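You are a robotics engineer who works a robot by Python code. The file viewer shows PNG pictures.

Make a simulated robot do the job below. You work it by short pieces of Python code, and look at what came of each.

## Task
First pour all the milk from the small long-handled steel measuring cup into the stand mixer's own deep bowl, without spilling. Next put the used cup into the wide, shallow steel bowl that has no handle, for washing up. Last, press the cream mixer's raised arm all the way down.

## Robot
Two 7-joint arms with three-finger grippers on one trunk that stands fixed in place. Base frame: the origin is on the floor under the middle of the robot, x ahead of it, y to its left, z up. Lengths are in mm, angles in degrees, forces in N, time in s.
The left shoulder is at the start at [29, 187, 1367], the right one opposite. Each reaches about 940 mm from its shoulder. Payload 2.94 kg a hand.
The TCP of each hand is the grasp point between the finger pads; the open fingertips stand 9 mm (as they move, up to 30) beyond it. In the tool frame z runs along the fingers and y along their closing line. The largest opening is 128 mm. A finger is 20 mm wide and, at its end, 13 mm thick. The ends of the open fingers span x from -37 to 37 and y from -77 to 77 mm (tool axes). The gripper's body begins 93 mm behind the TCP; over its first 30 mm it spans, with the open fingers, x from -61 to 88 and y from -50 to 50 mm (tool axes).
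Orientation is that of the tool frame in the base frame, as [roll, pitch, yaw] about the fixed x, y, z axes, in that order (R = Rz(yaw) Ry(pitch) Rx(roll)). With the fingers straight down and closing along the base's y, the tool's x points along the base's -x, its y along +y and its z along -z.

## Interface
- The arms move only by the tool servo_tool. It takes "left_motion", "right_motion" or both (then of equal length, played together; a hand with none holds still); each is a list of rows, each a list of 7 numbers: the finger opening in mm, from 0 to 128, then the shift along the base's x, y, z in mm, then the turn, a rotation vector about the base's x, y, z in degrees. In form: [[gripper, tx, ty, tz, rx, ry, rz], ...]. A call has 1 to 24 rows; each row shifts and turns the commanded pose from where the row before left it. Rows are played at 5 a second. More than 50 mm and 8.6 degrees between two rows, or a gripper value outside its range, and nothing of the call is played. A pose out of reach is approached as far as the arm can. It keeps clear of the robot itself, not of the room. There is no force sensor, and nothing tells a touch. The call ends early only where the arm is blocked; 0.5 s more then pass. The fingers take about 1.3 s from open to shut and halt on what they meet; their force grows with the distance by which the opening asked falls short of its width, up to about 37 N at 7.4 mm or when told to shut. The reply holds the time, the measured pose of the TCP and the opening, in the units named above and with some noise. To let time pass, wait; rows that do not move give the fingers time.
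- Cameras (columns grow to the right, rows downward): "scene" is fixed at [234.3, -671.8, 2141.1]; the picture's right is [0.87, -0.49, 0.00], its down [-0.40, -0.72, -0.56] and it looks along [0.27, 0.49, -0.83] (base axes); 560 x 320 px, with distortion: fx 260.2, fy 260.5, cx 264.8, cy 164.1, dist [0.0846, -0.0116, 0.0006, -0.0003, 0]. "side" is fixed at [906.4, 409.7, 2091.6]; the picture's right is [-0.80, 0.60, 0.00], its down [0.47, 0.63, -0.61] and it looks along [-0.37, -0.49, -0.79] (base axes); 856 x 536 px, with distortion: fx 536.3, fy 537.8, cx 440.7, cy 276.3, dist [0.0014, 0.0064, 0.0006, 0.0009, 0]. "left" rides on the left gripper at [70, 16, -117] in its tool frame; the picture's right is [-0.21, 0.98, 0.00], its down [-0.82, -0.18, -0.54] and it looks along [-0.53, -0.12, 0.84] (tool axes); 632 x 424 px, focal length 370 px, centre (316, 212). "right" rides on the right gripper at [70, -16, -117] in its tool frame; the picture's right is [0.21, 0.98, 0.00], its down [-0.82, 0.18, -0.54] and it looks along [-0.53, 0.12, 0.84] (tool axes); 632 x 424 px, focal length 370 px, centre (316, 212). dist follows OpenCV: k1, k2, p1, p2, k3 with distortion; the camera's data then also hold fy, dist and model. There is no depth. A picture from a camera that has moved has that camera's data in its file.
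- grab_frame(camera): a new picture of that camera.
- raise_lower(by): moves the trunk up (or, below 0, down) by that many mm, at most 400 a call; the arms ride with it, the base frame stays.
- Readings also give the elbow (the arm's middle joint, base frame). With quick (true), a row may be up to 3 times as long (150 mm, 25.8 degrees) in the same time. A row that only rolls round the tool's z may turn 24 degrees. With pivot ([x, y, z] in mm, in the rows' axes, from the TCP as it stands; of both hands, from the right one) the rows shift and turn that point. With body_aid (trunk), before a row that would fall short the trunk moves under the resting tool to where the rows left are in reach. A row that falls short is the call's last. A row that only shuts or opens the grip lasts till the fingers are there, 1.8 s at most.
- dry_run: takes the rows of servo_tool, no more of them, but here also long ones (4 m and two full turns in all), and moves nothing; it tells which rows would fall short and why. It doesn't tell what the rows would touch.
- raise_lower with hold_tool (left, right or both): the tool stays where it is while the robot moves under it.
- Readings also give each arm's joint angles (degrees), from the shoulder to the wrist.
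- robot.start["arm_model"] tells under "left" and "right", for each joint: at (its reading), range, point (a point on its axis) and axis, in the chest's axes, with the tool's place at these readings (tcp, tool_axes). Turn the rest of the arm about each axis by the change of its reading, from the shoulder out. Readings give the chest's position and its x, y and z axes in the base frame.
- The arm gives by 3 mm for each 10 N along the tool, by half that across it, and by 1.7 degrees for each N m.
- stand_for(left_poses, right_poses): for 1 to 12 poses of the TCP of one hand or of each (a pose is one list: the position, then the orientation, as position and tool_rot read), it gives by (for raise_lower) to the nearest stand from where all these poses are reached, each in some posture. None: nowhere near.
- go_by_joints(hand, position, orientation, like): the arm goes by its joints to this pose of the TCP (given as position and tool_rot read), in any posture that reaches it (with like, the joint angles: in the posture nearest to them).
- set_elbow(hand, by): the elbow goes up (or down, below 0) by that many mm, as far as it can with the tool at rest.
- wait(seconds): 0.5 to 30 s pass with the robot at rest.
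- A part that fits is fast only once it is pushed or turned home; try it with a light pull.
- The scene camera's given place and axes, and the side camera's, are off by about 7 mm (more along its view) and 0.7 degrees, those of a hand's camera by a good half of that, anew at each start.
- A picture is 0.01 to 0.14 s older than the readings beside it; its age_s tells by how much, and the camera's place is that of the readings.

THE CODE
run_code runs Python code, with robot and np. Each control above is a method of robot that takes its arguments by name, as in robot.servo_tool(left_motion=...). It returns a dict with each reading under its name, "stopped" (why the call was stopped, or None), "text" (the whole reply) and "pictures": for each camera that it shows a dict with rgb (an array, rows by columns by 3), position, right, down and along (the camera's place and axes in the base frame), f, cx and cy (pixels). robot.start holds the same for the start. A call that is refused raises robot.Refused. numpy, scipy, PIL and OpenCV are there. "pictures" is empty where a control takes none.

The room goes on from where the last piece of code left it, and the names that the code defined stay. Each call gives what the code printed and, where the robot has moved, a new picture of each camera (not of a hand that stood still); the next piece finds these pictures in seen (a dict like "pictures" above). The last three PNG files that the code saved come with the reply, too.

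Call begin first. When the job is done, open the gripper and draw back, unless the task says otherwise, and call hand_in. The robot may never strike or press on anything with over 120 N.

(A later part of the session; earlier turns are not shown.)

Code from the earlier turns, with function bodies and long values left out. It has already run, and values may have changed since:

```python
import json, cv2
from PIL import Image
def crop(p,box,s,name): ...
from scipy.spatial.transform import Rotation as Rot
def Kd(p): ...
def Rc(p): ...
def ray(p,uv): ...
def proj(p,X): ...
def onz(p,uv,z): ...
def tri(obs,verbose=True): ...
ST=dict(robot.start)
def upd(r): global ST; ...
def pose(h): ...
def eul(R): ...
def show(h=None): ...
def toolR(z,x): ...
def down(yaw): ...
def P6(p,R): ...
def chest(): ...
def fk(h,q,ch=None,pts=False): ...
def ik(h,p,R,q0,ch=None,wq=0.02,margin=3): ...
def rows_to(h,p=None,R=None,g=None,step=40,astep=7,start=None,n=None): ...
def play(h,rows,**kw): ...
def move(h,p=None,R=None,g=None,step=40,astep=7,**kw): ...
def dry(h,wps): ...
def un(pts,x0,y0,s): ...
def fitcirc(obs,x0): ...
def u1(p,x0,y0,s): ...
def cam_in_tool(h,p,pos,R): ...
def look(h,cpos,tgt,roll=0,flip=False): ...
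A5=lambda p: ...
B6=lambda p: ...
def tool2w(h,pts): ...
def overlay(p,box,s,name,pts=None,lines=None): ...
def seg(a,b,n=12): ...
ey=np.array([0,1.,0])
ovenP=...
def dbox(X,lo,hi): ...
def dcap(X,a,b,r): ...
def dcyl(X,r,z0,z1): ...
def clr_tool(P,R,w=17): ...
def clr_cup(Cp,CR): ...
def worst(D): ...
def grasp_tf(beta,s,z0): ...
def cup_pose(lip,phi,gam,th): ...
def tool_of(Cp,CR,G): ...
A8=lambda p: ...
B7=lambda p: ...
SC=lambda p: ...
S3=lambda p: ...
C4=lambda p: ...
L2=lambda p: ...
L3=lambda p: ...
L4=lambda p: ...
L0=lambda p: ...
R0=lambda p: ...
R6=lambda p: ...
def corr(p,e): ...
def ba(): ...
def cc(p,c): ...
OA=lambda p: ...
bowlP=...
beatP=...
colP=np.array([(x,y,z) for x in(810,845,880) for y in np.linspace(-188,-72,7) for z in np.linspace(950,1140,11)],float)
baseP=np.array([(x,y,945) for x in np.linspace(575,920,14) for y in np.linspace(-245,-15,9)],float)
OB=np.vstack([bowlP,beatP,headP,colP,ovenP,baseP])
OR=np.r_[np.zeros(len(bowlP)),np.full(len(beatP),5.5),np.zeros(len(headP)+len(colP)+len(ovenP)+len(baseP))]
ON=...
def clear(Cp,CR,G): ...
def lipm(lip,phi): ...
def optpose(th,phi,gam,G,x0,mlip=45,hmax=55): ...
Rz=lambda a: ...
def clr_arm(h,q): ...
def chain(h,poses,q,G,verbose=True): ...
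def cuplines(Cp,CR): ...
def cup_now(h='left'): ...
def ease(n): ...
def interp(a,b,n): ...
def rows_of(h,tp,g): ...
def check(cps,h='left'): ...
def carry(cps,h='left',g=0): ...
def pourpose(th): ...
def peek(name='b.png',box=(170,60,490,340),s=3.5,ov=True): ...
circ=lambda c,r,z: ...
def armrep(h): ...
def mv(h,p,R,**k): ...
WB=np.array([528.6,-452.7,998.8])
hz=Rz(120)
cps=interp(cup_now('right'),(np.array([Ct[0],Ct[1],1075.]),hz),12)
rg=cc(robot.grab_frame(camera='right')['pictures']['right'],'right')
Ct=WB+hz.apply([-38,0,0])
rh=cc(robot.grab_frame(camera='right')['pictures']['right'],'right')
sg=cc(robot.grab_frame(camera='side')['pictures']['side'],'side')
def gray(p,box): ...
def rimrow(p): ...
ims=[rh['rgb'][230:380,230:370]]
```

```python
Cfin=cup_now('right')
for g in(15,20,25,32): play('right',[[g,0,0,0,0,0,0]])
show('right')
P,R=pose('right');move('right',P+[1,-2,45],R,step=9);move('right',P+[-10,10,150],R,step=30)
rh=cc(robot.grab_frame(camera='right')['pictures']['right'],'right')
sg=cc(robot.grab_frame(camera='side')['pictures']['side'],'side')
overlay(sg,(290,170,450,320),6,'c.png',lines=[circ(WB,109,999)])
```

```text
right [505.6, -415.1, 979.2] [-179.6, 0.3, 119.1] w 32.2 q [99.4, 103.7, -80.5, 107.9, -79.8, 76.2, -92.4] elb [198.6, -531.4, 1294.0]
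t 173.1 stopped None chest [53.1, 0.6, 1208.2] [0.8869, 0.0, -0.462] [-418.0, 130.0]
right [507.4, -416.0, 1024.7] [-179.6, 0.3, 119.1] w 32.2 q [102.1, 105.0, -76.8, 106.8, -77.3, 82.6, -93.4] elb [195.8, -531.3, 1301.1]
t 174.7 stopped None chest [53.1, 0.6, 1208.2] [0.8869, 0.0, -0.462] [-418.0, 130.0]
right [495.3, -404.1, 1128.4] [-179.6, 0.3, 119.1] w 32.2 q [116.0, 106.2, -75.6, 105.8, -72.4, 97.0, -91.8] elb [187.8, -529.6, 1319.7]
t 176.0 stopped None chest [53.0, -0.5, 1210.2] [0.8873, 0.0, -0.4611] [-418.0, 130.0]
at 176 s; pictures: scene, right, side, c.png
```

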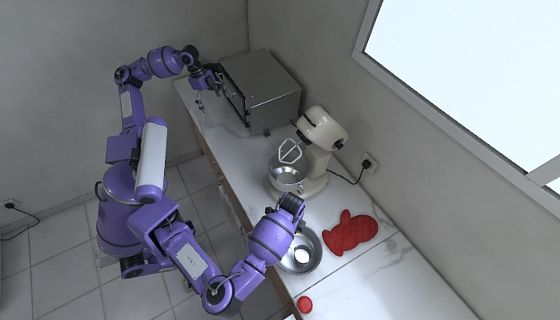

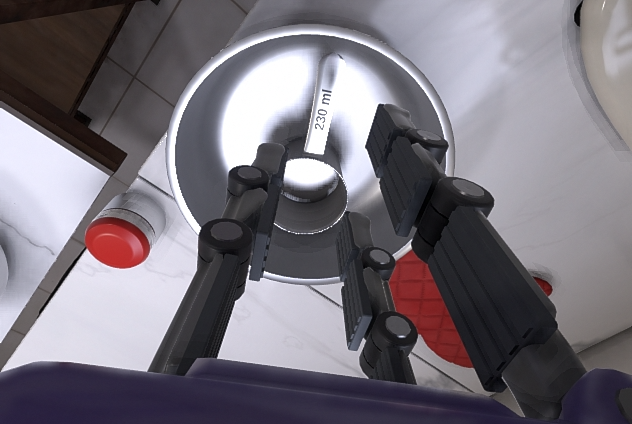

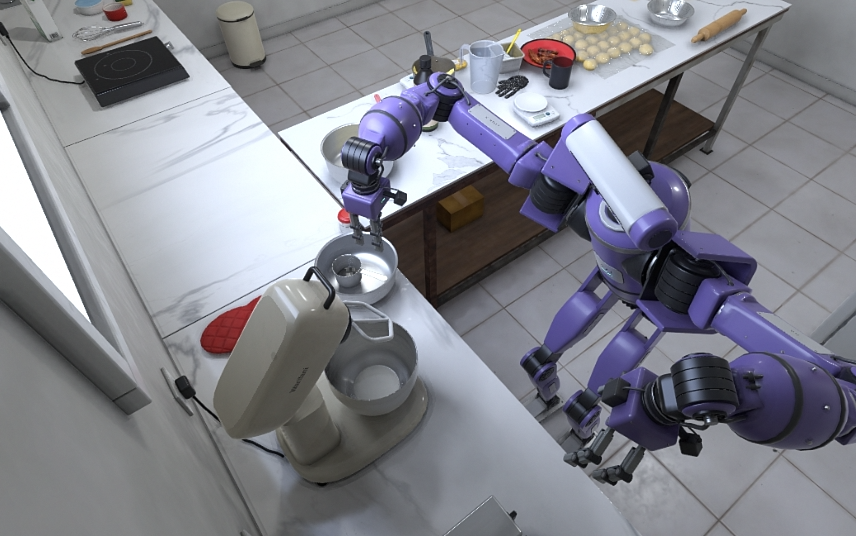

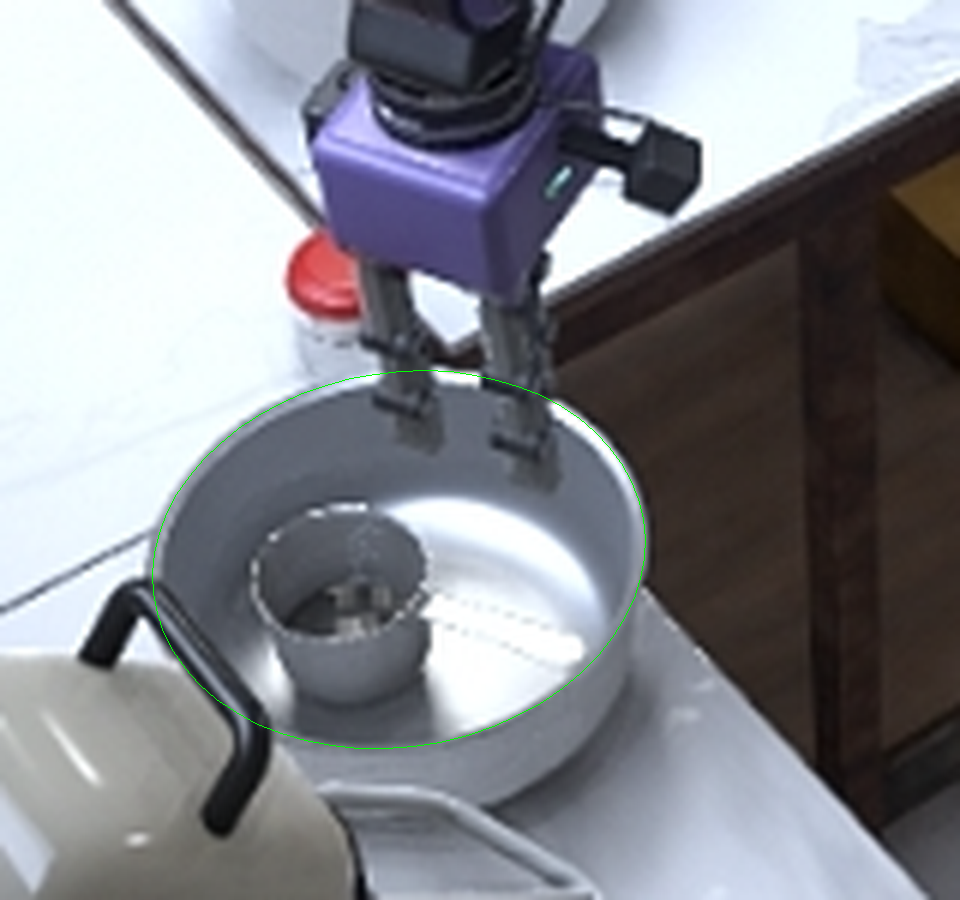

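```python
HG=np.array([880.8,-130,1146.])
def headR(a): # a: degrees raised; columns f (forward), y, u
    a=np.radians(a);return np.array([-np.cos(a),0,np.sin(a)]),np.array([np.sin(a),0,np.cos(a)])
def hpose(a,f=308,u=53,sg=1,rel=0):
    F,U=headR(a);F2,U2=headR(a+rel);return HG+F*f+U*u,toolR(-F2,(0,sg,0))
chTop=(np.array(robot.start['chest position']),np.array(robot.start['chest axes']).T)
for nm,ch in(('now',None),('top',chTop)):
  for sg in(1,-1):
    q=[110,80,-70,80,-50,70,-60 if sg==1 else 110];print(nm,sg,'double fingers toward',hpose(0,sg=sg)[1].as_matrix()[:,1])
    for a in(50,40,30,20,10,0):
        q,ep,er=ik('right',*hpose(a,sg=sg),q,ch);print(a,q,round(ep,1),fk('right',q,ch,pts=True)[2][3])
```

```text
now 1 double fingers toward [0. 0. 1.]
50 [149.8  61.7 -80.8  72.5 -91.   88.2 -46.7] 0.0 [ 359.6 -337.7 1436. ]
40 [147.7  72.6 -80.1  98.  -99.5  82.3 -31.3] 0.0 [ 330.5 -398.  1417.1]
30 [ 144.5   79.9  -80.1  118.1 -112.2   79.2  -16.8] 0.0 [ 308.5 -435.5 1396. ]
20 [ 139.    83.9  -81.5  134.2 -129.6   80.    -2.5] 0.0 [ 299.8 -456.3 1373.2]
10 [  81.3   55.2  -21.7  141.  -161.   104.8  -31.8] 13.1 [ 381.8 -403.8 1114. ]
0 [ 163.9   49.5 -144.   141.  -161.    95.    58.7] 36.8 [ 349.8 -269.9 1481.9]
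now -1 double fingers toward [ 0.  0. -1.]
50 [149.8  61.7 -80.8  72.5 -91.   88.2 133.3] 0.0 [ 359.7 -337.6 1435.9]
40 [147.7  72.6 -80.   98.  -99.5  82.4 148.7] 0.0 [ 330.7 -397.9 1417. ]
30 [ 144.4   79.9  -80.1  118.1 -112.2   79.2  163.2] 0.0 [ 308.6 -435.4 1396. ]
20 [ 115.7   79.   -53.1  133.7 -131.8   89.9  169. ] 0.0 [ 336.1 -455.3 1308. ]
10 [  81.4   55.2  -21.7  141.  -161.   104.8  148.3] 13.1 [ 381.9 -403.8 1114.2]
0 [  90.5   70.7  -45.2  141.  -161.    93.8  169. ] 44.9 [ 355.8 -452.6 1195.4]
top 1 double fingers toward [0. 0. 1.]
50 [121.9  57.3 -87.7  76.1 -92.1  70.8 -42.4] 0.0 [ 317.3 -343.1 1531.4]
40 [ 119.4   66.6  -88.    99.8 -108.5   65.7  -23.4] 0.0 [ 289.3 -395.8 1519.4]
30 [ 113.8   71.7  -88.   117.4 -129.2   66.5   -5.5] 0.0 [ 276.3 -426.7 1495.1]
20 [ 105.3   72.5  -89.3  129.4 -152.4   72.8    9.2] 0.0 [ 279.7 -441.2 1459.1]
10 [ 140.6   44.4 -144.   132.4 -161.    77.5   60.7] 9.2 [ 301.  -259.3 1600.1]
0 [ 128.8   30.7 -144.   129.8 -161.   100.    72.4] 18.2 [ 358.3 -191.7 1528.1]
top -1 double fingers toward [ 0.  0. -1.]
50 [121.9  57.3 -87.6  76.1 -92.2  70.9 137.6] 0.0 [ 317.5 -343.  1531.2]
40 [ 119.3   66.6  -87.9   99.9 -108.5   65.8  156.6] 0.0 [ 289.5 -395.8 1519.2]
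30 [ 102.2   70.4  -73.2  117.2 -130.9   72.7  169. ] 0.0 [ 289.2 -434.3 1452.5]
20 [  76.    65.6  -53.1  128.8 -155.    82.7  169. ] 0.0 [ 293.2 -451.  1335.3]
10 [  67.9   66.3  -51.1  133.5 -161.    81.   169. ] 15.3 [ 274.8 -465.6 1304.3]
0 [  63.4   68.4  -50.9  134.8 -161.    76.4  169. ] 36.4 [ 257.  -478.9 1294.4]
at 176 s; pictures: none, as the robot has not moved
```

```python
r=upd(robot.raise_lower(by=120));print(r['text'])
for roll in(0,-20,-40,20,40):
    p,R=look('left',(600,240,1380),(780,-130,1270),roll=roll);print(roll,p,ik('left',p,R,ST['left_joint angles']))
```

```text
time: 178.0
left_position: [492.5, 288.6, 1368.8]
left_tool_rot: [-179.3, 21.2, 120.0]
left_width: 127.7
left_joint angles: [85.0, 88.5, -42.1, 97.1, 116.0, -96.9, -22.3]
left_elbow: [189.5, 510.9, 1433.1]
right_position: [496.9, -406.3, 1246.3]
right_tool_rot: [-179.5, 0.2, 119.2]
right_width: 32.2
right_joint angles: [74.5, 87.3, -46.6, 93.2, -81.4, 104.4, -93.1]
right_elbow: [189.3, -516.8, 1399.0]
trunk travel left (down, up): [-538.0, 10.0]
chest position: [-5.8, -0.7, 1334.2]
chest axes: [[0.9869, 0.0, -0.1614], [0.0, 1.0, 0.0001], [0.1614, -0.0001, 0.9869]]
0 [ 658.8  120.9 1340.9] (array([ 87.5,  62.3, -46. ,  78.7, 108.3, -75.8, -14.2]), np.float64(0.0031043227060675973), np.float64(0.0002408224814629743))
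-20 [ 657.7  120.4 1340.9] (array([ 88.9,  58.6, -46.7,  67.4, 118. , -83. ,  -6.7]), np.float64(0.004701305903120342), np.float64(0.0009623767587642916))
-40 [ 656.7  119.8 1341.3] (array([ 89.1,  54.8, -46.4,  56.8, 126.6, -89.1,   2.3]), np.float64(0.006988595252046519), np.float64(0.0018046143015125258))
20 [ 659.8  121.3 1341.4] (array([ 84.8,  65.8, -44.9,  89.8,  97.4, -68.1, -20.6]), np.float64(0.0024724982206015), np.float64(0.0007337960057898033))
40 [ 660.7  121.5 1342.2] (array([ 80.7,  68.8, -43.5,  99.8,  84.8, -59.9, -26.5]), np.float64(0.0029320121967244903), np.float64(0.0015885613212392802))
at 178 s; pictures: scene, right, left, side
```

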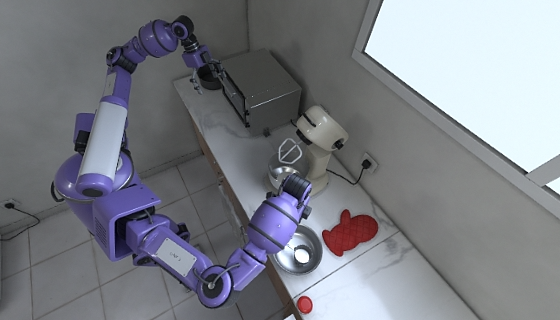

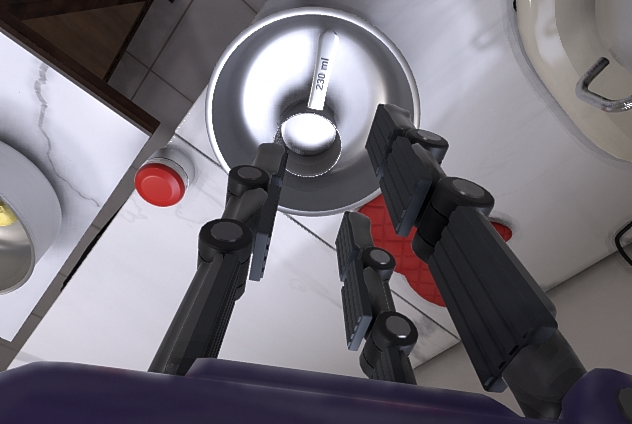

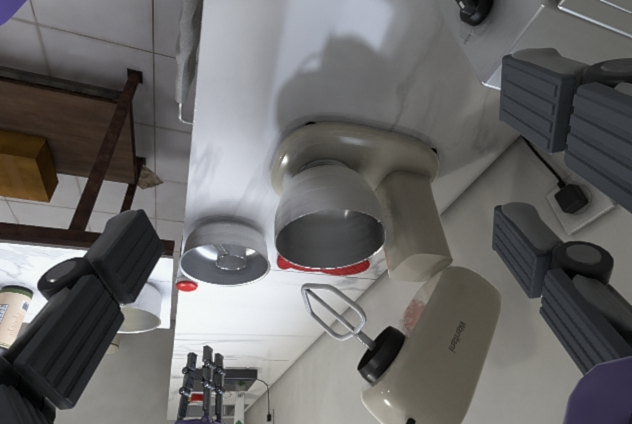

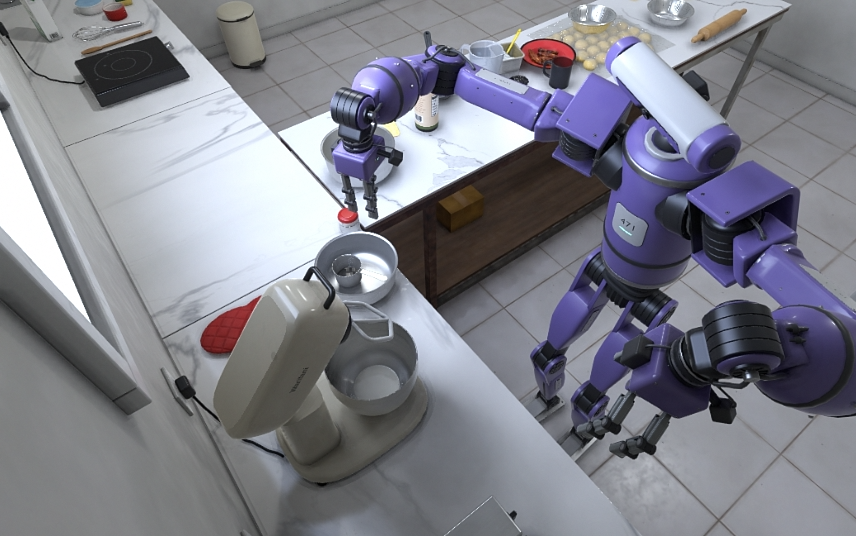

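```python
p,R=look('left',(710,260,1370),(770,-130,1280),roll=10);print(p,ik('left',p,R,ST['left_joint angles']))
dry('left',[(p,R)])
mv('left',p,R)
lh=cc(robot.grab_frame(camera='left')['pictures']['left'],'left')
def hp(a,f,u,y=0):
    F,U=headR(a);return HG+F*f+U*u+ey*y
def hgrid(a,y):
    return [np.array([hp(a,f,u,y) for f in(-50,300)]) for u in(0,50,100,110,120)]+[np.array([hp(a,f,u,y) for u in(-20,130)]) for f in(0,100,200,250,300)]
overlay(lh,(130,40,530,380),3,'a.png',lines=hgrid(50.4,40))
```

```text
[ 731.7  127.6 1336.1] (array([ 94.3,  48.1, -46.1,  44.6, 111. , -85.8, -55. ]), np.float64(0.018472878579452314), np.float64(0.004588374751321215))
every row is in reach
left [729.2, 129.7, 1339.6] [179.0, 45.6, 104.5] w 127.7 q [93.1, 47.0, -41.6, 44.3, 107.8, -87.2, -54.6] elb [373.3, 334.3, 1381.5]
t 180.3 stopped None chest [-9.7, 0.4, 1333.8] [0.9873, -0.0002, -0.1588] [-538.0, 10.0]
arm clr (226.3, 'bulb', 'oven') tool (136.3, 'fing', 'head')
at 180 s; pictures: scene, left, side, a.png
```

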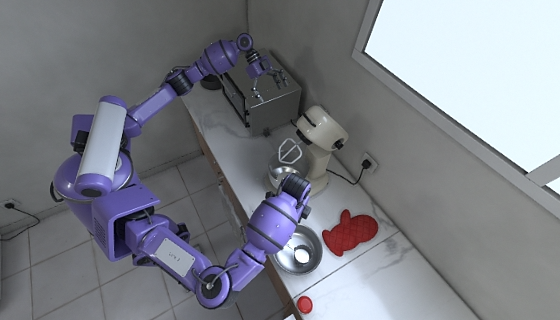

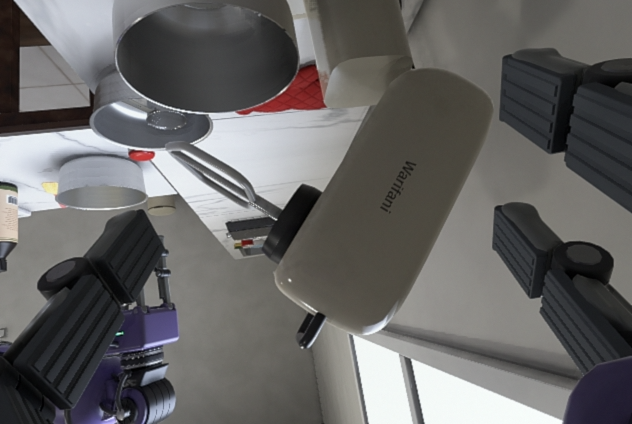

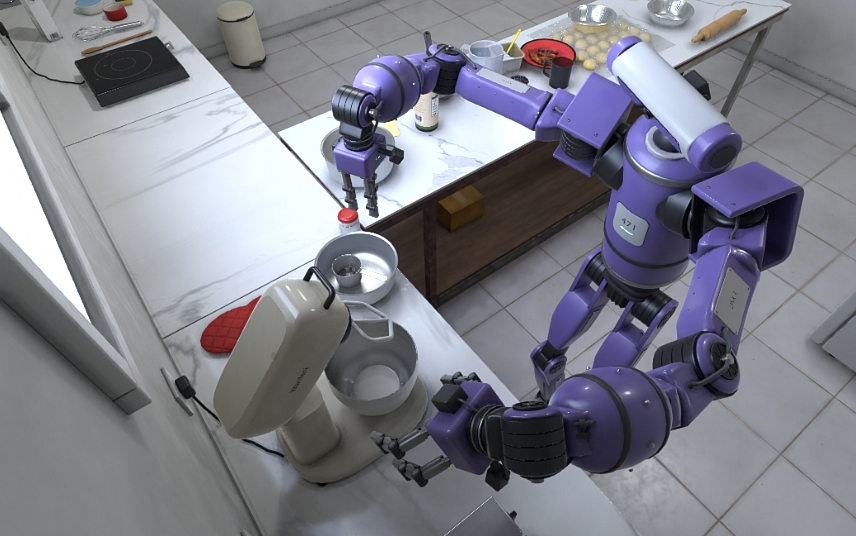

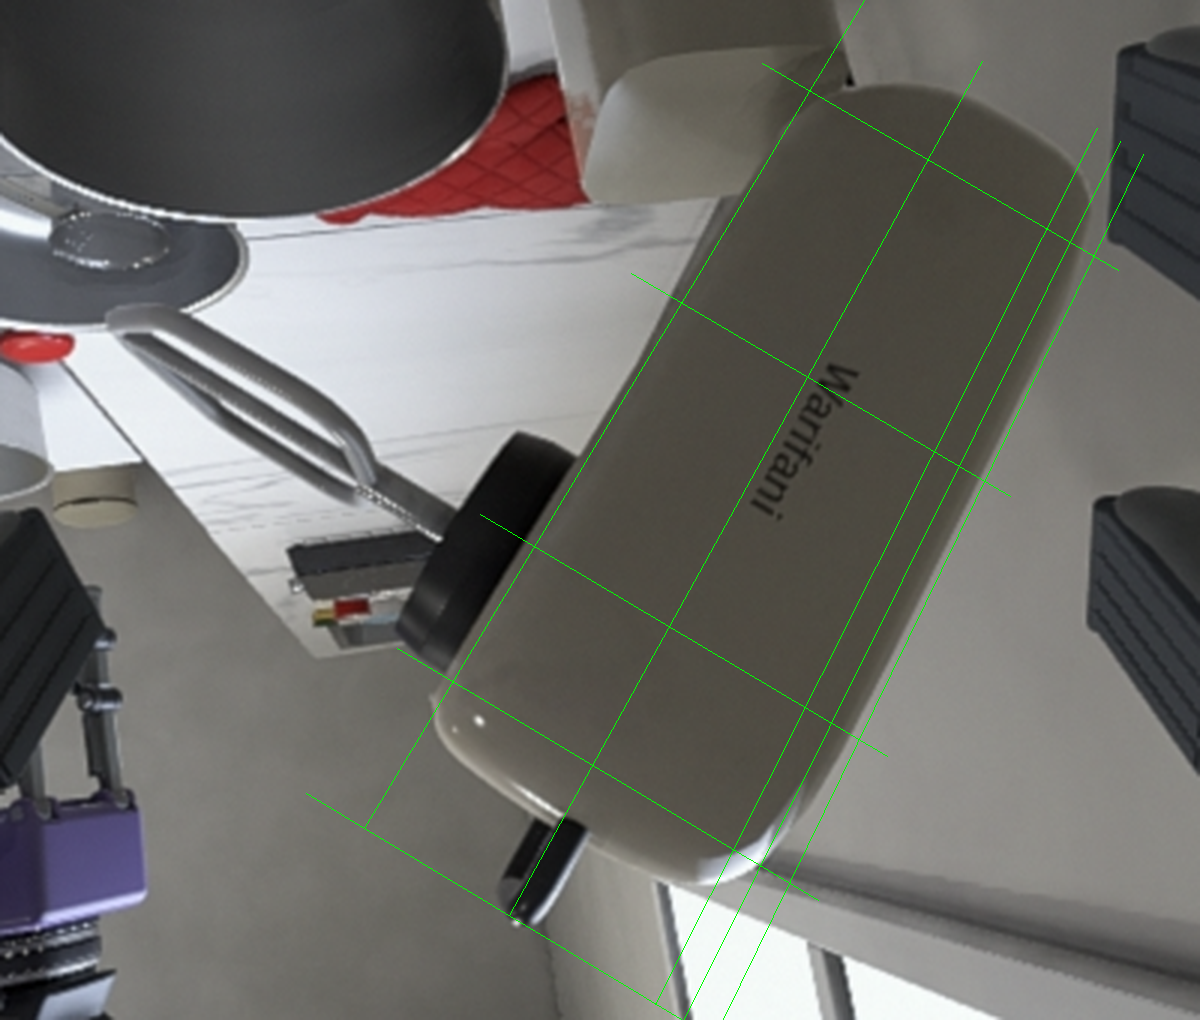

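```python
def press_pose(a,f=212,du=0,pitch=None):
    pitch=np.interp(a,[0,50],[58,42]) if pitch is None else pitch
    b=np.radians(pitch);R=toolR((np.cos(b),0,-np.sin(b)),(np.sin(b),0,np.cos(b)))
    return hp(a,f,118+du)-R.apply([-37,6,28]),R
prof=[(-40,60),(-35,105),(0,117),(60,118),(120,118),(170,118),(210,117),(235,114),(255,106),(266,90),(269,55),(266,15),(250,0),(200,0),(150,0),(100,0),(50,0)]
def set_head(a):
    global OB,OR,ON
    H=np.array([hp(a,f,u,y) for f,u in prof for y in np.linspace(-62,62,7)]+[hp(a,f,55,y) for f in(280,298) for y in np.linspace(-36,36,7)])
    Rr=Rot.from_euler('y',a-50.4,degrees=True);B=HG+Rr.apply(beatP-HG)
    OB=np.vstack([bowlP,B,H,colP,ovenP,baseP]);OR=np.r_[np.zeros(len(bowlP)),np.full(len(B),5.5),np.zeros(len(H)+len(colP)+len(ovenP)+len(baseP))]
    ON=['bowl']*len(bowlP)+['beater']*len(B)+['head']*len(H)+['col']*len(colP)+['oven']*len(ovenP)+['base']*len(baseP)
for q0 in([120,57,-87,76,-92,70,48],[120,57,-87,76,-92,70,-132]):
    q=q0
    for a,du in((50.4,50),(50.4,0),(40,0),(30,0),(20,0),(10,0),(0,0),(0,50)):
        set_head(a);P,R=press_pose(a,du=du);q,ep,er=ik('right',P,R,q);D=clr_tool(P,R,0)
        print(a,du,P,q,round(ep,1),{k:round(float(v.min())) for k,v in D.items()},worst(clr_arm('right',q)))
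set_head(50.4);show('right')
```

```text
50.4 50 [ 879.1 -124.  1462.7] [120.   25.7 -85.   10.3 -85.7  60.4  11.9] 10.3 {'fing': 50, 'link': 59, 'body': 72, 'cam': 166, 'wrist': 112} (146.0, 'wr', 'head')
50.4 0 [ 840.5 -124.  1430.8] [119.4  40.7 -89.3  42.8 -90.8  60.2  31.5] 0.0 {'fing': 1, 'link': 25, 'body': 37, 'cam': 129, 'wrist': 80} (134.4, 'wr', 'head')
40 0 [ 800.8 -124.  1418.6] [120.6  47.4 -90.5  57.  -91.5  63.2  39. ] 0.0 {'fing': 1, 'link': 35, 'body': 62, 'cam': 138, 'wrist': 105} (156.9, 'wr', 'head')
30 0 [ 765.3 -124.  1399.7] [121.1  52.1 -91.3  67.2 -91.3  65.5  44.3] 0.0 {'fing': 1, 'link': 44, 'body': 81, 'cam': 148, 'wrist': 118} (179.3, 'wr', 'head')
20 0 [ 733.5 -124.  1374.3] [120.9  55.6 -91.9  75.6 -91.   67.   48.6] 0.0 {'fing': 1, 'link': 54, 'body': 91, 'cam': 154, 'wrist': 127} (187.8, 'wr', 'head')
10 0 [ 706.6 -124.  1343.2] [120.   58.  -92.7  82.2 -90.6  67.6  52.1] 0.0 {'fing': 1, 'link': 62, 'body': 100, 'cam': 159, 'wrist': 137} (197.5, 'wr', 'head')
0 0 [ 685.3 -124.  1307.4] [118.4  59.4 -93.6  87.1 -90.4  67.5  54.9] 0.0 {'fing': 1, 'link': 68, 'body': 110, 'cam': 159, 'wrist': 143} (205.8, 'wr', 'head')
0 50 [ 685.3 -124.  1357.4] [121.7  58.9 -91.8  82.9 -86.9  71.7  50.9] 0.0 {'fing': 50, 'link': 117, 'body': 156, 'cam': 208, 'wrist': 192} (253.5, 'wr', 'head')
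50.4 50 [ 879.1 -124.  1462.7] [120.1  25.7 -86.3  10.2 -84.4  60.3  11.8] 10.3 {'fing': 50, 'link': 59, 'body': 72, 'cam': 166, 'wrist': 112} (146.1, 'wr', 'head')
50.4 0 [ 840.5 -124.  1430.8] [119.9  40.7 -90.8  42.8 -89.6  59.7  31.6] 0.0 {'fing': 1, 'link': 25, 'body': 37, 'cam': 129, 'wrist': 80} (134.4, 'wr', 'head')
40 0 [ 800.8 -124.  1418.6] [121.3  47.4 -92.   57.  -90.4  62.5  39. ] 0.0 {'fing': 1, 'link': 35, 'body': 62, 'cam': 138, 'wrist': 105} (156.9, 'wr', 'head')
30 0 [ 765.3 -124.  1399.7] [121.9  52.  -92.8  67.2 -90.3  64.7  44.3] 0.0 {'fing': 1, 'link': 44, 'body': 81, 'cam': 148, 'wrist': 118} (179.3, 'wr', 'head')
20 0 [ 733.5 -124.  1374.3] [121.8  55.5 -93.5  75.6 -90.   66.1  48.6] 0.0 {'fing': 1, 'link': 54, 'body': 91, 'cam': 154, 'wrist': 127} (187.8, 'wr', 'head')
10 0 [ 706.6 -124.  1343.2] [121.   57.9 -94.3  82.2 -89.7  66.7  52.1] 0.0 {'fing': 1, 'link': 62, 'body': 100, 'cam': 159, 'wrist': 137} (197.5, 'wr', 'head')
0 0 [ 685.3 -124.  1307.4] [119.4  59.3 -95.2  87.1 -89.5  66.6  54.9] 0.0 {'fing': 1, 'link': 68, 'body': 110, 'cam': 159, 'wrist': 143} (205.8, 'wr', 'head')
0 50 [ 685.3 -124.  1357.4] [122.7  58.9 -93.4  82.9 -86.   70.9  50.9] 0.0 {'fing': 50, 'link': 117, 'body': 156, 'cam': 208, 'wrist': 192} (253.5, 'wr', 'head')
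right [493.9, -405.3, 1249.1] [-179.6, 0.4, 119.2] w 32.2 q [74.6, 87.4, -46.5, 93.2, -81.4, 104.3, -93.1] elb [192.5, -516.4, 1401.6]
t 180.3 stopped None chest [-9.7, 0.4, 1333.8] [0.9873, -0.0002, -0.1588] [-538.0, 10.0]
at 180 s; pictures: none, as the robot has not moved
```

```python
Pp,Rp=press_pose(50.4,du=22)
W=[(np.array([520,-300,1400.]),Rot.from_euler('y',-25,degrees=True)*down(60)),(np.array([640,-160,1520.]),Rp),(Pp+[-70,0,55],Rp),(Pp,Rp)]
s=pose('right');q=ST['right_joint angles']
for w in W:
    o=[]
    for P,R in interp(s,w,12):
        q,ep,er=ik('right',P,R,q);o.append((worst(clr_tool(P,R,30)),worst(clr_arm('right',q)),ep))
    print(min(a[0] for a in o),min(a[1] for a in o),round(max(a[2] for a in o),1),q);s=w
r=dry('right',W+[press_pose(a) for a in(50,40,30,20,10,0,-2)])
if 'every row is in reach' in r['text']:
    mv('right',*W[0],g=0);mv('right',*W[1]);mv('right',*W[2],step=25)
```

```text
(176.9, 'fing', 'head') (279.5, 'wr', 'head') 0.0 [ 90.6  85.  -41.1 103.9 -86.1 101.2 -17.6]
(113.4, 'fing', 'head') (308.2, 'bulb', 'head') 0.0 [ 106.7   61.2  -45.3   90.2 -111.2   96.5   47.4]
(44.7, 'fing', 'head') (202.0, 'bulb', 'head') 0.0 [ 111.7   42.5  -51.9   52.9 -118.7   82.    31.7]
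(20.9, 'fing', 'head') (137.2, 'bulb', 'head') 0.0 [ 112.7   30.9  -53.    26.8 -119.3   69.4   19.7]
every row is in reach
right [520.2, -300.0, 1400.1] [158.0, -12.4, 62.9] w 0.0 q [89.8, 85.0, -40.0, 104.2, -86.1, 101.3, -17.9] elb [208.0, -497.2, 1439.4]
t 182.8 stopped None chest [-7.9, -0.5, 1335.2] [0.9872, 0.0001, -0.1596] [-538.0, 10.0]
arm clr (340.7, 'wr', 'head') tool (182.0, 'fing', 'head')
right [641.2, -161.0, 1519.5] [-179.7, -47.9, -0.5] w 0.0 q [106.3, 60.8, -44.5, 90.0, -111.6, 97.2, 47.4] elb [323.0, -383.5, 1476.4]
t 185.4 stopped None chest [-8.1, -0.6, 1335.2] [0.9872, 0.0001, -0.1593] [-538.0, 10.0]
arm clr (306.4, 'bulb', 'head') tool (112.2, 'fing', 'head')
right [788.0, -122.6, 1499.5] [179.8, -47.8, 0.0] w 0.0 q [111.6, 42.3, -51.4, 53.1, -119.2, 82.5, 31.7] elb [368.9, -275.7, 1478.9]
t 187.3 stopped None chest [-8.3, 0.1, 1333.9] [0.9871, 0.0, -0.16] [-538.0, 10.0]
arm clr (201.1, 'bulb', 'head') tool (44.4, 'fing', 'head')
at 187 s; pictures: scene, right, side
```

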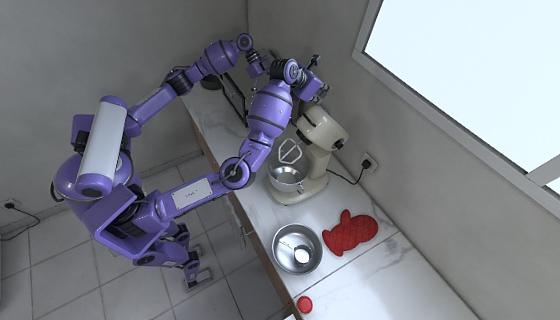

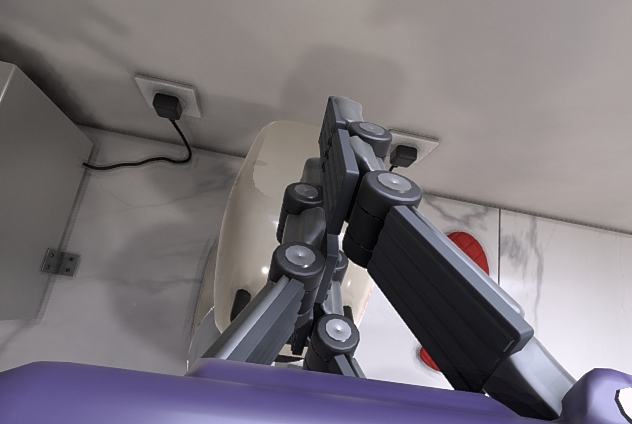

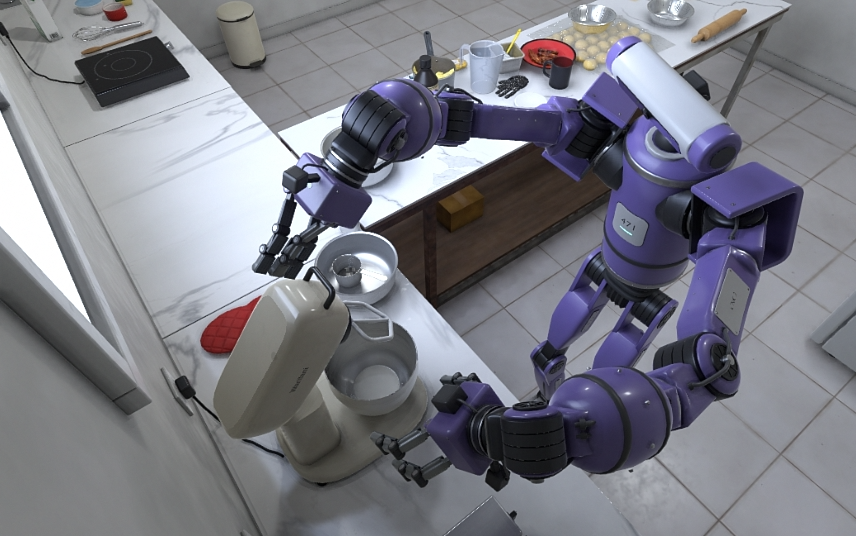

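```python
mv('right',*press_pose(50.4,du=15),step=18)
def sideview(a,name='a.png',y=40):
    p=cc(robot.grab_frame(camera='left')['pictures']['left'],'left')
    Rr=Rot.from_euler('y',a-50.4,degrees=True)
    overlay(p,(90,0,540,424),2.6,name,pts=np.vstack([HG+Rr.apply(beatP[::3]-HG),[hp(a,114,57.5,62),hp(a,159,57.5,63)]]),lines=[np.array([hp(a,f,u,y) for f,u in prof])]);return p
pv=sideview(50.4)
```

```text
right [852.0, -123.7, 1441.1] [179.7, -48.0, 0.8] w 0.0 q [110.5, 33.9, -52.9, 34.4, -119.9, 71.0, 22.7] elb [384.3, -225.8, 1462.5]
t 190.8 stopped None chest [-8.7, -0.1, 1333.9] [0.9872, 0.0, -0.1595] [-538.0, 10.0]
arm clr (135.5, 'bulb', 'head') tool (15.8, 'fing', 'head')
at 191 s; pictures: scene, right, side, a.png
```

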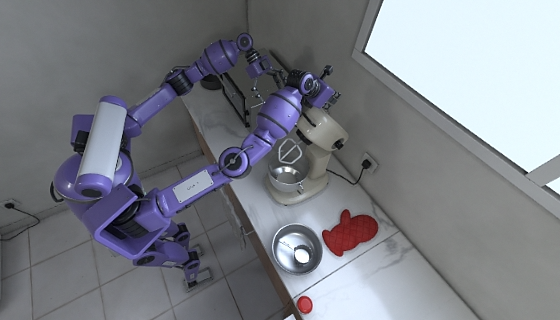

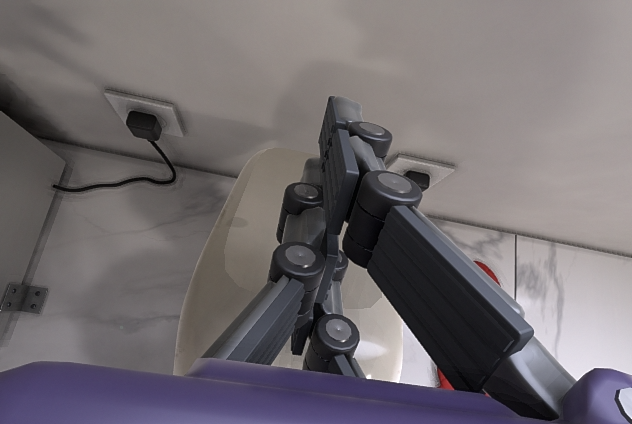

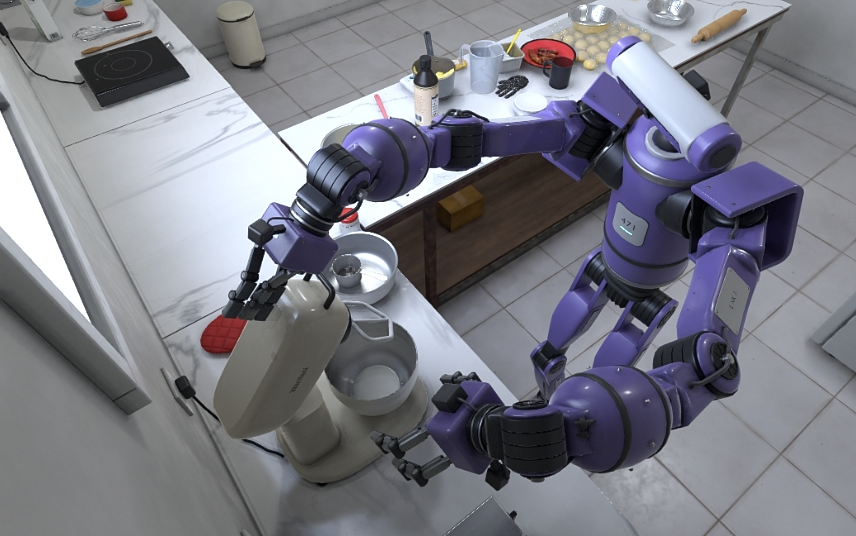

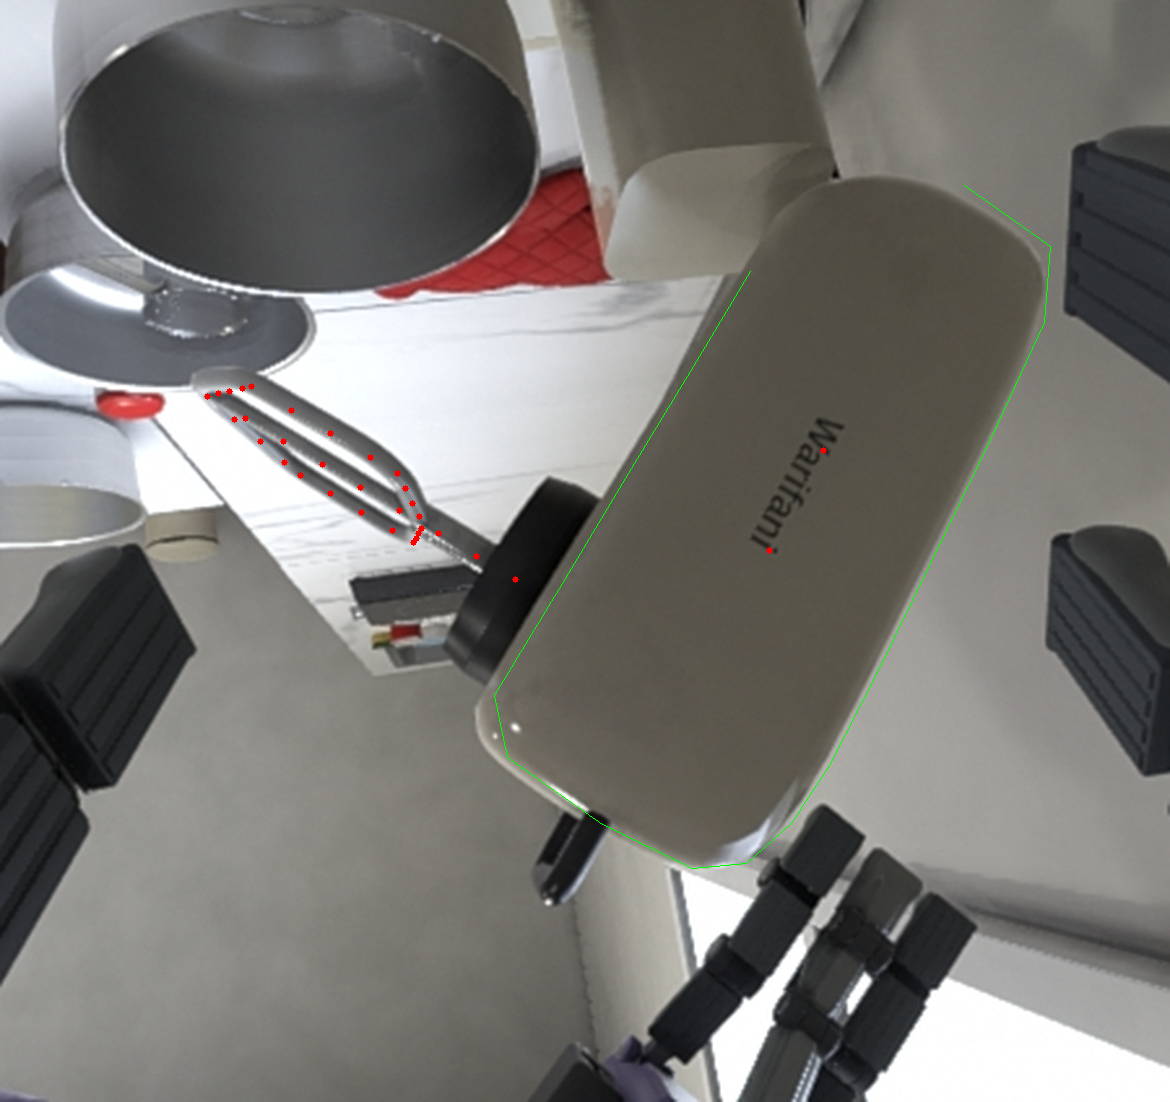

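```python
ff,uu=np.meshgrid(np.arange(90,180,1.),np.arange(40,76,1.))
def patch(p,a):
    F,U=headR(a);X=HG+ff.reshape(-1,1)*F+uu.reshape(-1,1)*U+ey*63;uv=proj(p,X).astype(np.float32)
    g=cv2.cvtColor(p['rgb'],cv2.COLOR_RGB2GRAY).astype(np.float32);g=g-cv2.GaussianBlur(g,(0,0),4)
    return cv2.remap(g,uv[:,0].reshape(ff.shape),uv[:,1].reshape(ff.shape),cv2.INTER_LINEAR)
ref=patch(pv,50.4)
def angle(p):
    best=[]
    for a in np.arange(-5,56,.2):
        c=cv2.matchTemplate(patch(p,a),ref[:,6:-6],cv2.TM_CCOEFF_NORMED);best.append((round(float(c.max()),2),round(a,1),int(c.argmax())-6))
    return max(best)
print(angle(pv))
def press(poses):
    r=play('right',rows_of('right',poses,0));show('right');print('cmd',poses[-1][0],'err',np.array(ST['right_position'])-poses[-1][0]);
    if 'out of reach' in r['text']:print(r['text'])
press([press_pose(50.4,du=d) for d in(11,7,4,2,0)]+[press_pose(a) for a in np.linspace(50,45.5,8)])
p=sideview(45.5);print(angle(p))
```

```text
(1.0, np.float64(50.4), 0)
right [823.2, -126.1, 1427.4] [-179.8, -47.5, -0.3] w 0.0 q [105.9, 40.5, -53.1, 51.6, -120.6, 75.6, 32.2] elb [382.7, -270.5, 1441.7]
t 195.9 stopped None chest [-8.0, -0.4, 1333.9] [0.9871, 0.0, -0.1601] [-538.0, 10.0]
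cmd [ 821.5 -124.  1426. ] err [ 1.7 -2.1  1.4]
(0.92, np.float64(47.4), 0)
at 196 s; pictures: scene, right, side, a.png
```

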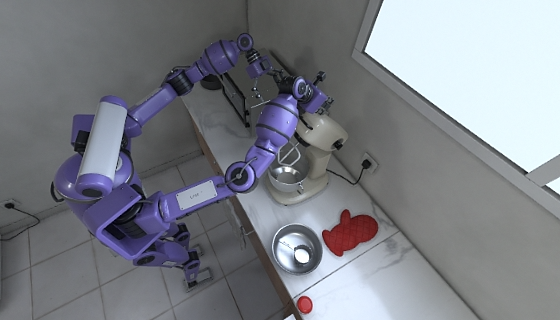

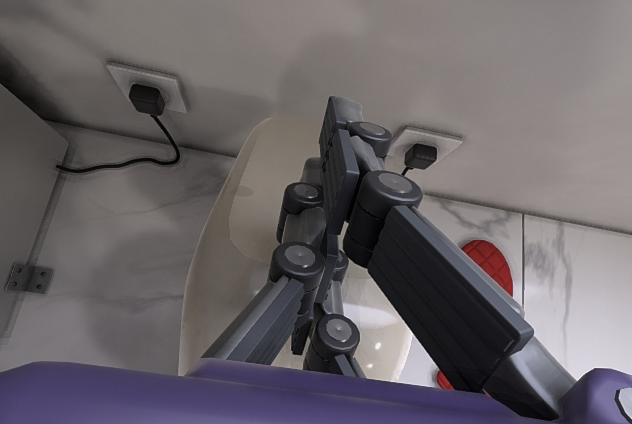

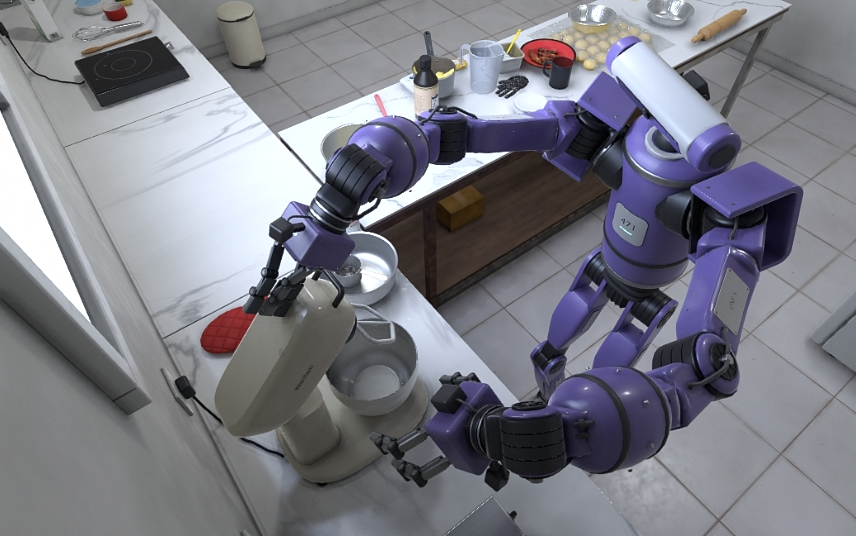

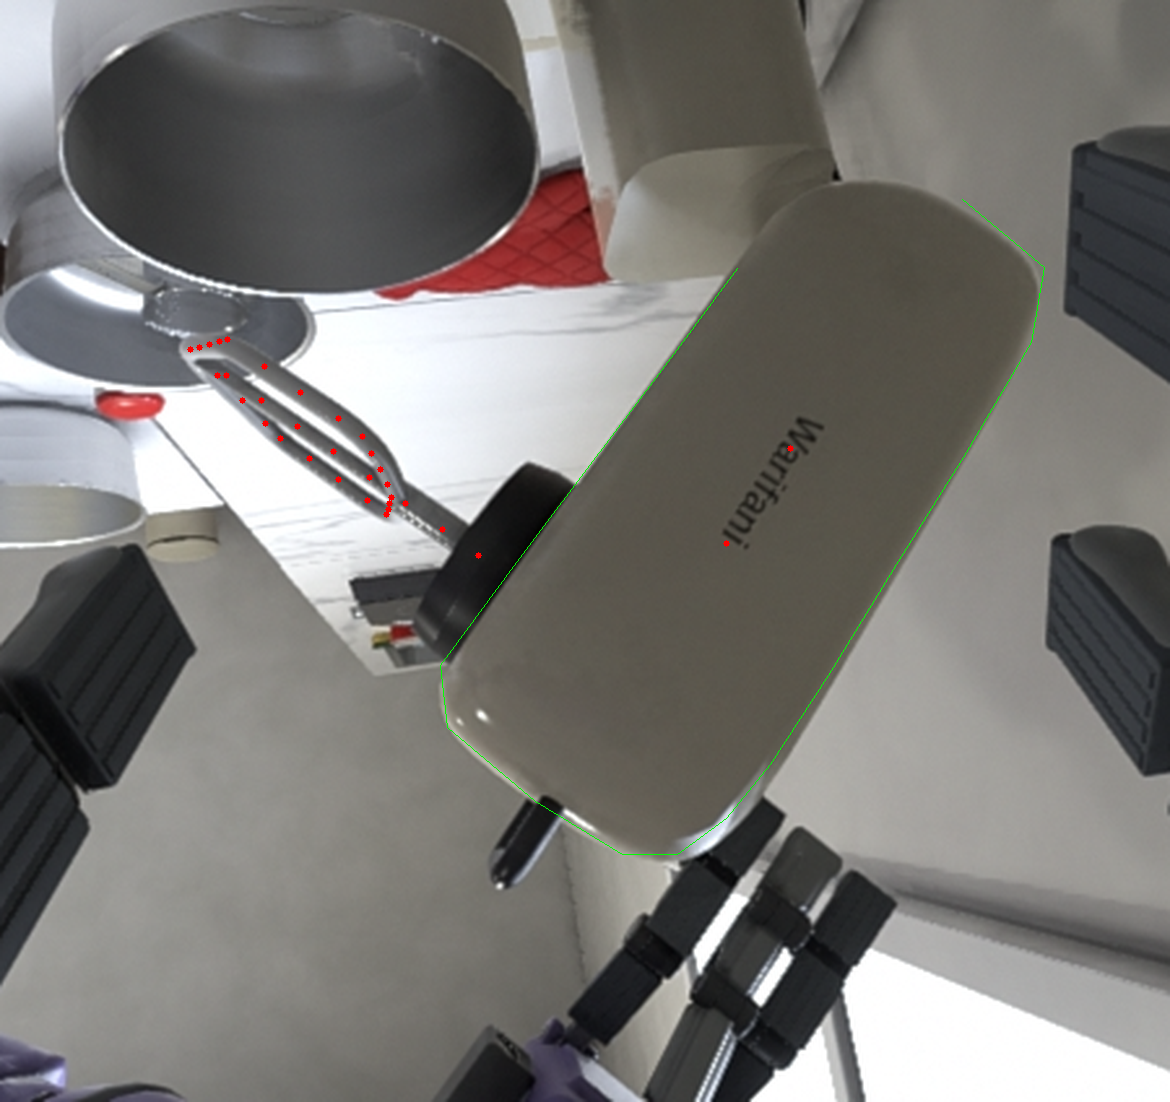

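```python
for a0,a1 in((45.5,35),(35,23)):
    press([press_pose(a,f=np.interp(a,[30,45.5],[205,212])) for a in np.linspace(a0,a1,13)[1:]])
    p=sideview(a1);print(a1,angle(p))
```

```text
right [783.5, -122.7, 1408.0] [-179.8, -42.4, -0.1] w 0.0 q [103.7, 44.1, -52.6, 61.2, -117.8, 82.5, 36.5] elb [375.7, -296.2, 1438.3]
t 200.7 stopped None chest [-8.8, -0.0, 1333.9] [0.9872, 0.0, -0.1593] [-538.0, 10.0]
cmd [ 786.5 -124.  1407.3] err [-3.   1.3  0.7]
35 (0.96, np.float64(36.6), -2)
right [749.5, -123.6, 1379.3] [-179.9, -39.5, 0.1] w 0.0 q [99.9, 48.1, -52.2, 71.8, -116.1, 86.0, 41.8] elb [370.5, -327.7, 1418.9]
t 205.5 stopped None chest [-8.7, 0.1, 1333.9] [0.9872, 0.0, -0.1593] [-538.0, 10.0]
cmd [ 749.1 -124.  1379.8] err [ 0.4  0.4 -0.5]
23 (0.89, np.float64(24.2), -3)
at 206 s; pictures: scene, right, side, a.png
```

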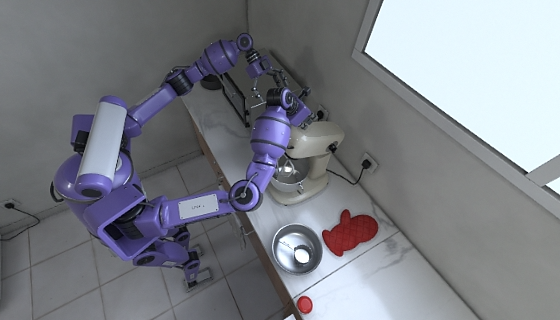

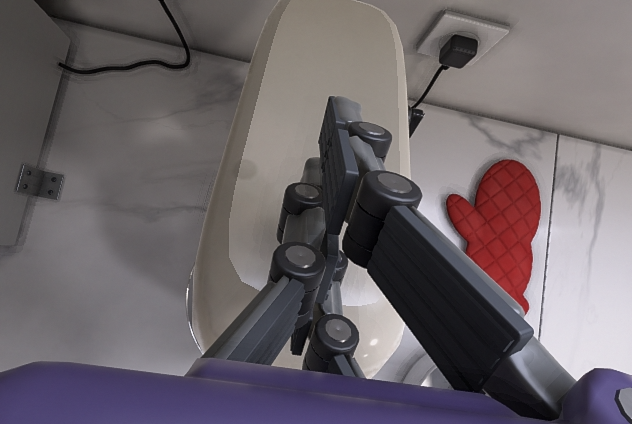

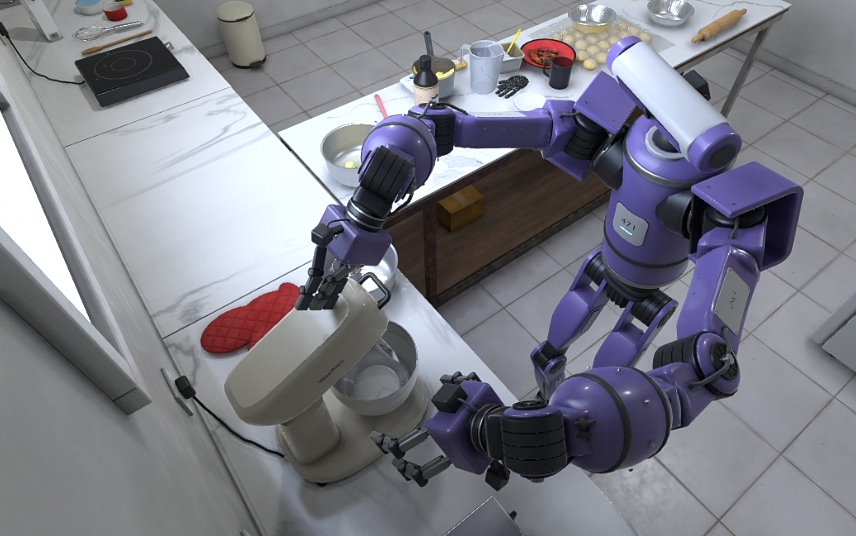

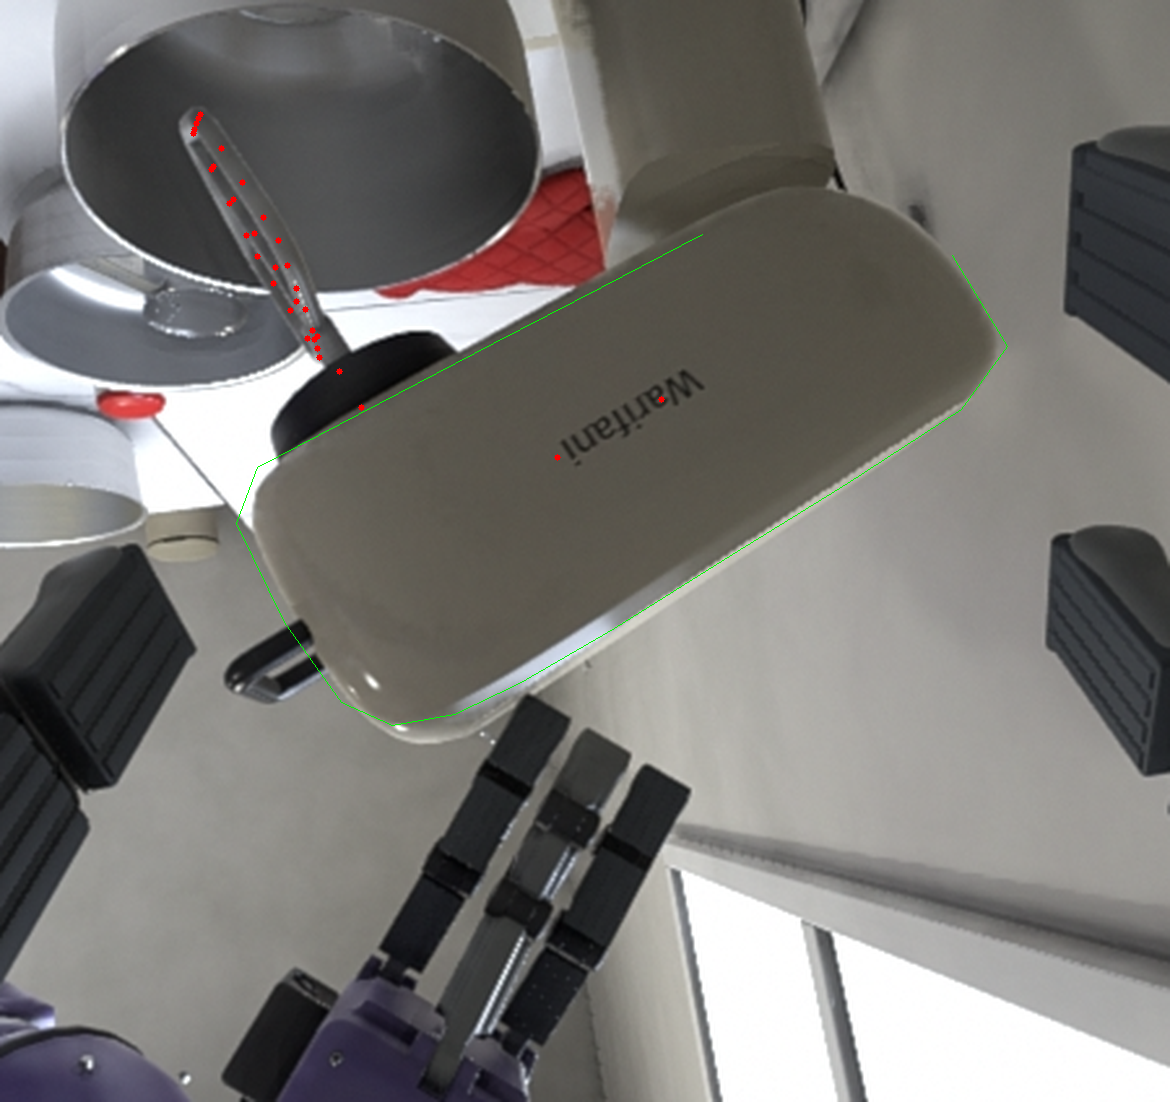

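```python
for a0,a1 in((23,12),(12,3)):
    press([press_pose(a,f=205) for a in np.linspace(a0,a1,13)[1:]])
    p=sideview(a1);print(a1,angle(p))
```

```text
right [718.8, -123.6, 1348.2] [179.7, -35.7, 0.0] w 0.0 q [97.0, 50.4, -52.1, 79.2, -114.3, 89.3, 46.1] elb [363.2, -348.3, 1407.0]
t 210.3 stopped None chest [-8.5, 0.1, 1333.9] [0.9872, 0.0, -0.1595] [-538.0, 10.0]
cmd [ 718.4 -124.  1348.4] err [ 0.4  0.4 -0.2]
12 (0.93, np.float64(13.2), -3)
right [699.5, -125.2, 1316.6] [180.0, -32.8, -0.3] w 0.0 q [94.1, 51.7, -52.1, 83.9, -112.9, 90.3, 48.9] elb [357.7, -357.5, 1394.0]
t 215.1 stopped None chest [-8.3, -0.6, 1334.2] [0.9871, 0.0, -0.1599] [-538.0, 10.0]
cmd [ 698.1 -124.  1318.2] err [ 1.4 -1.2 -1.6]
3 (0.89, np.float64(3.6), -3)
at 215 s; pictures: scene, right, side, a.png
```

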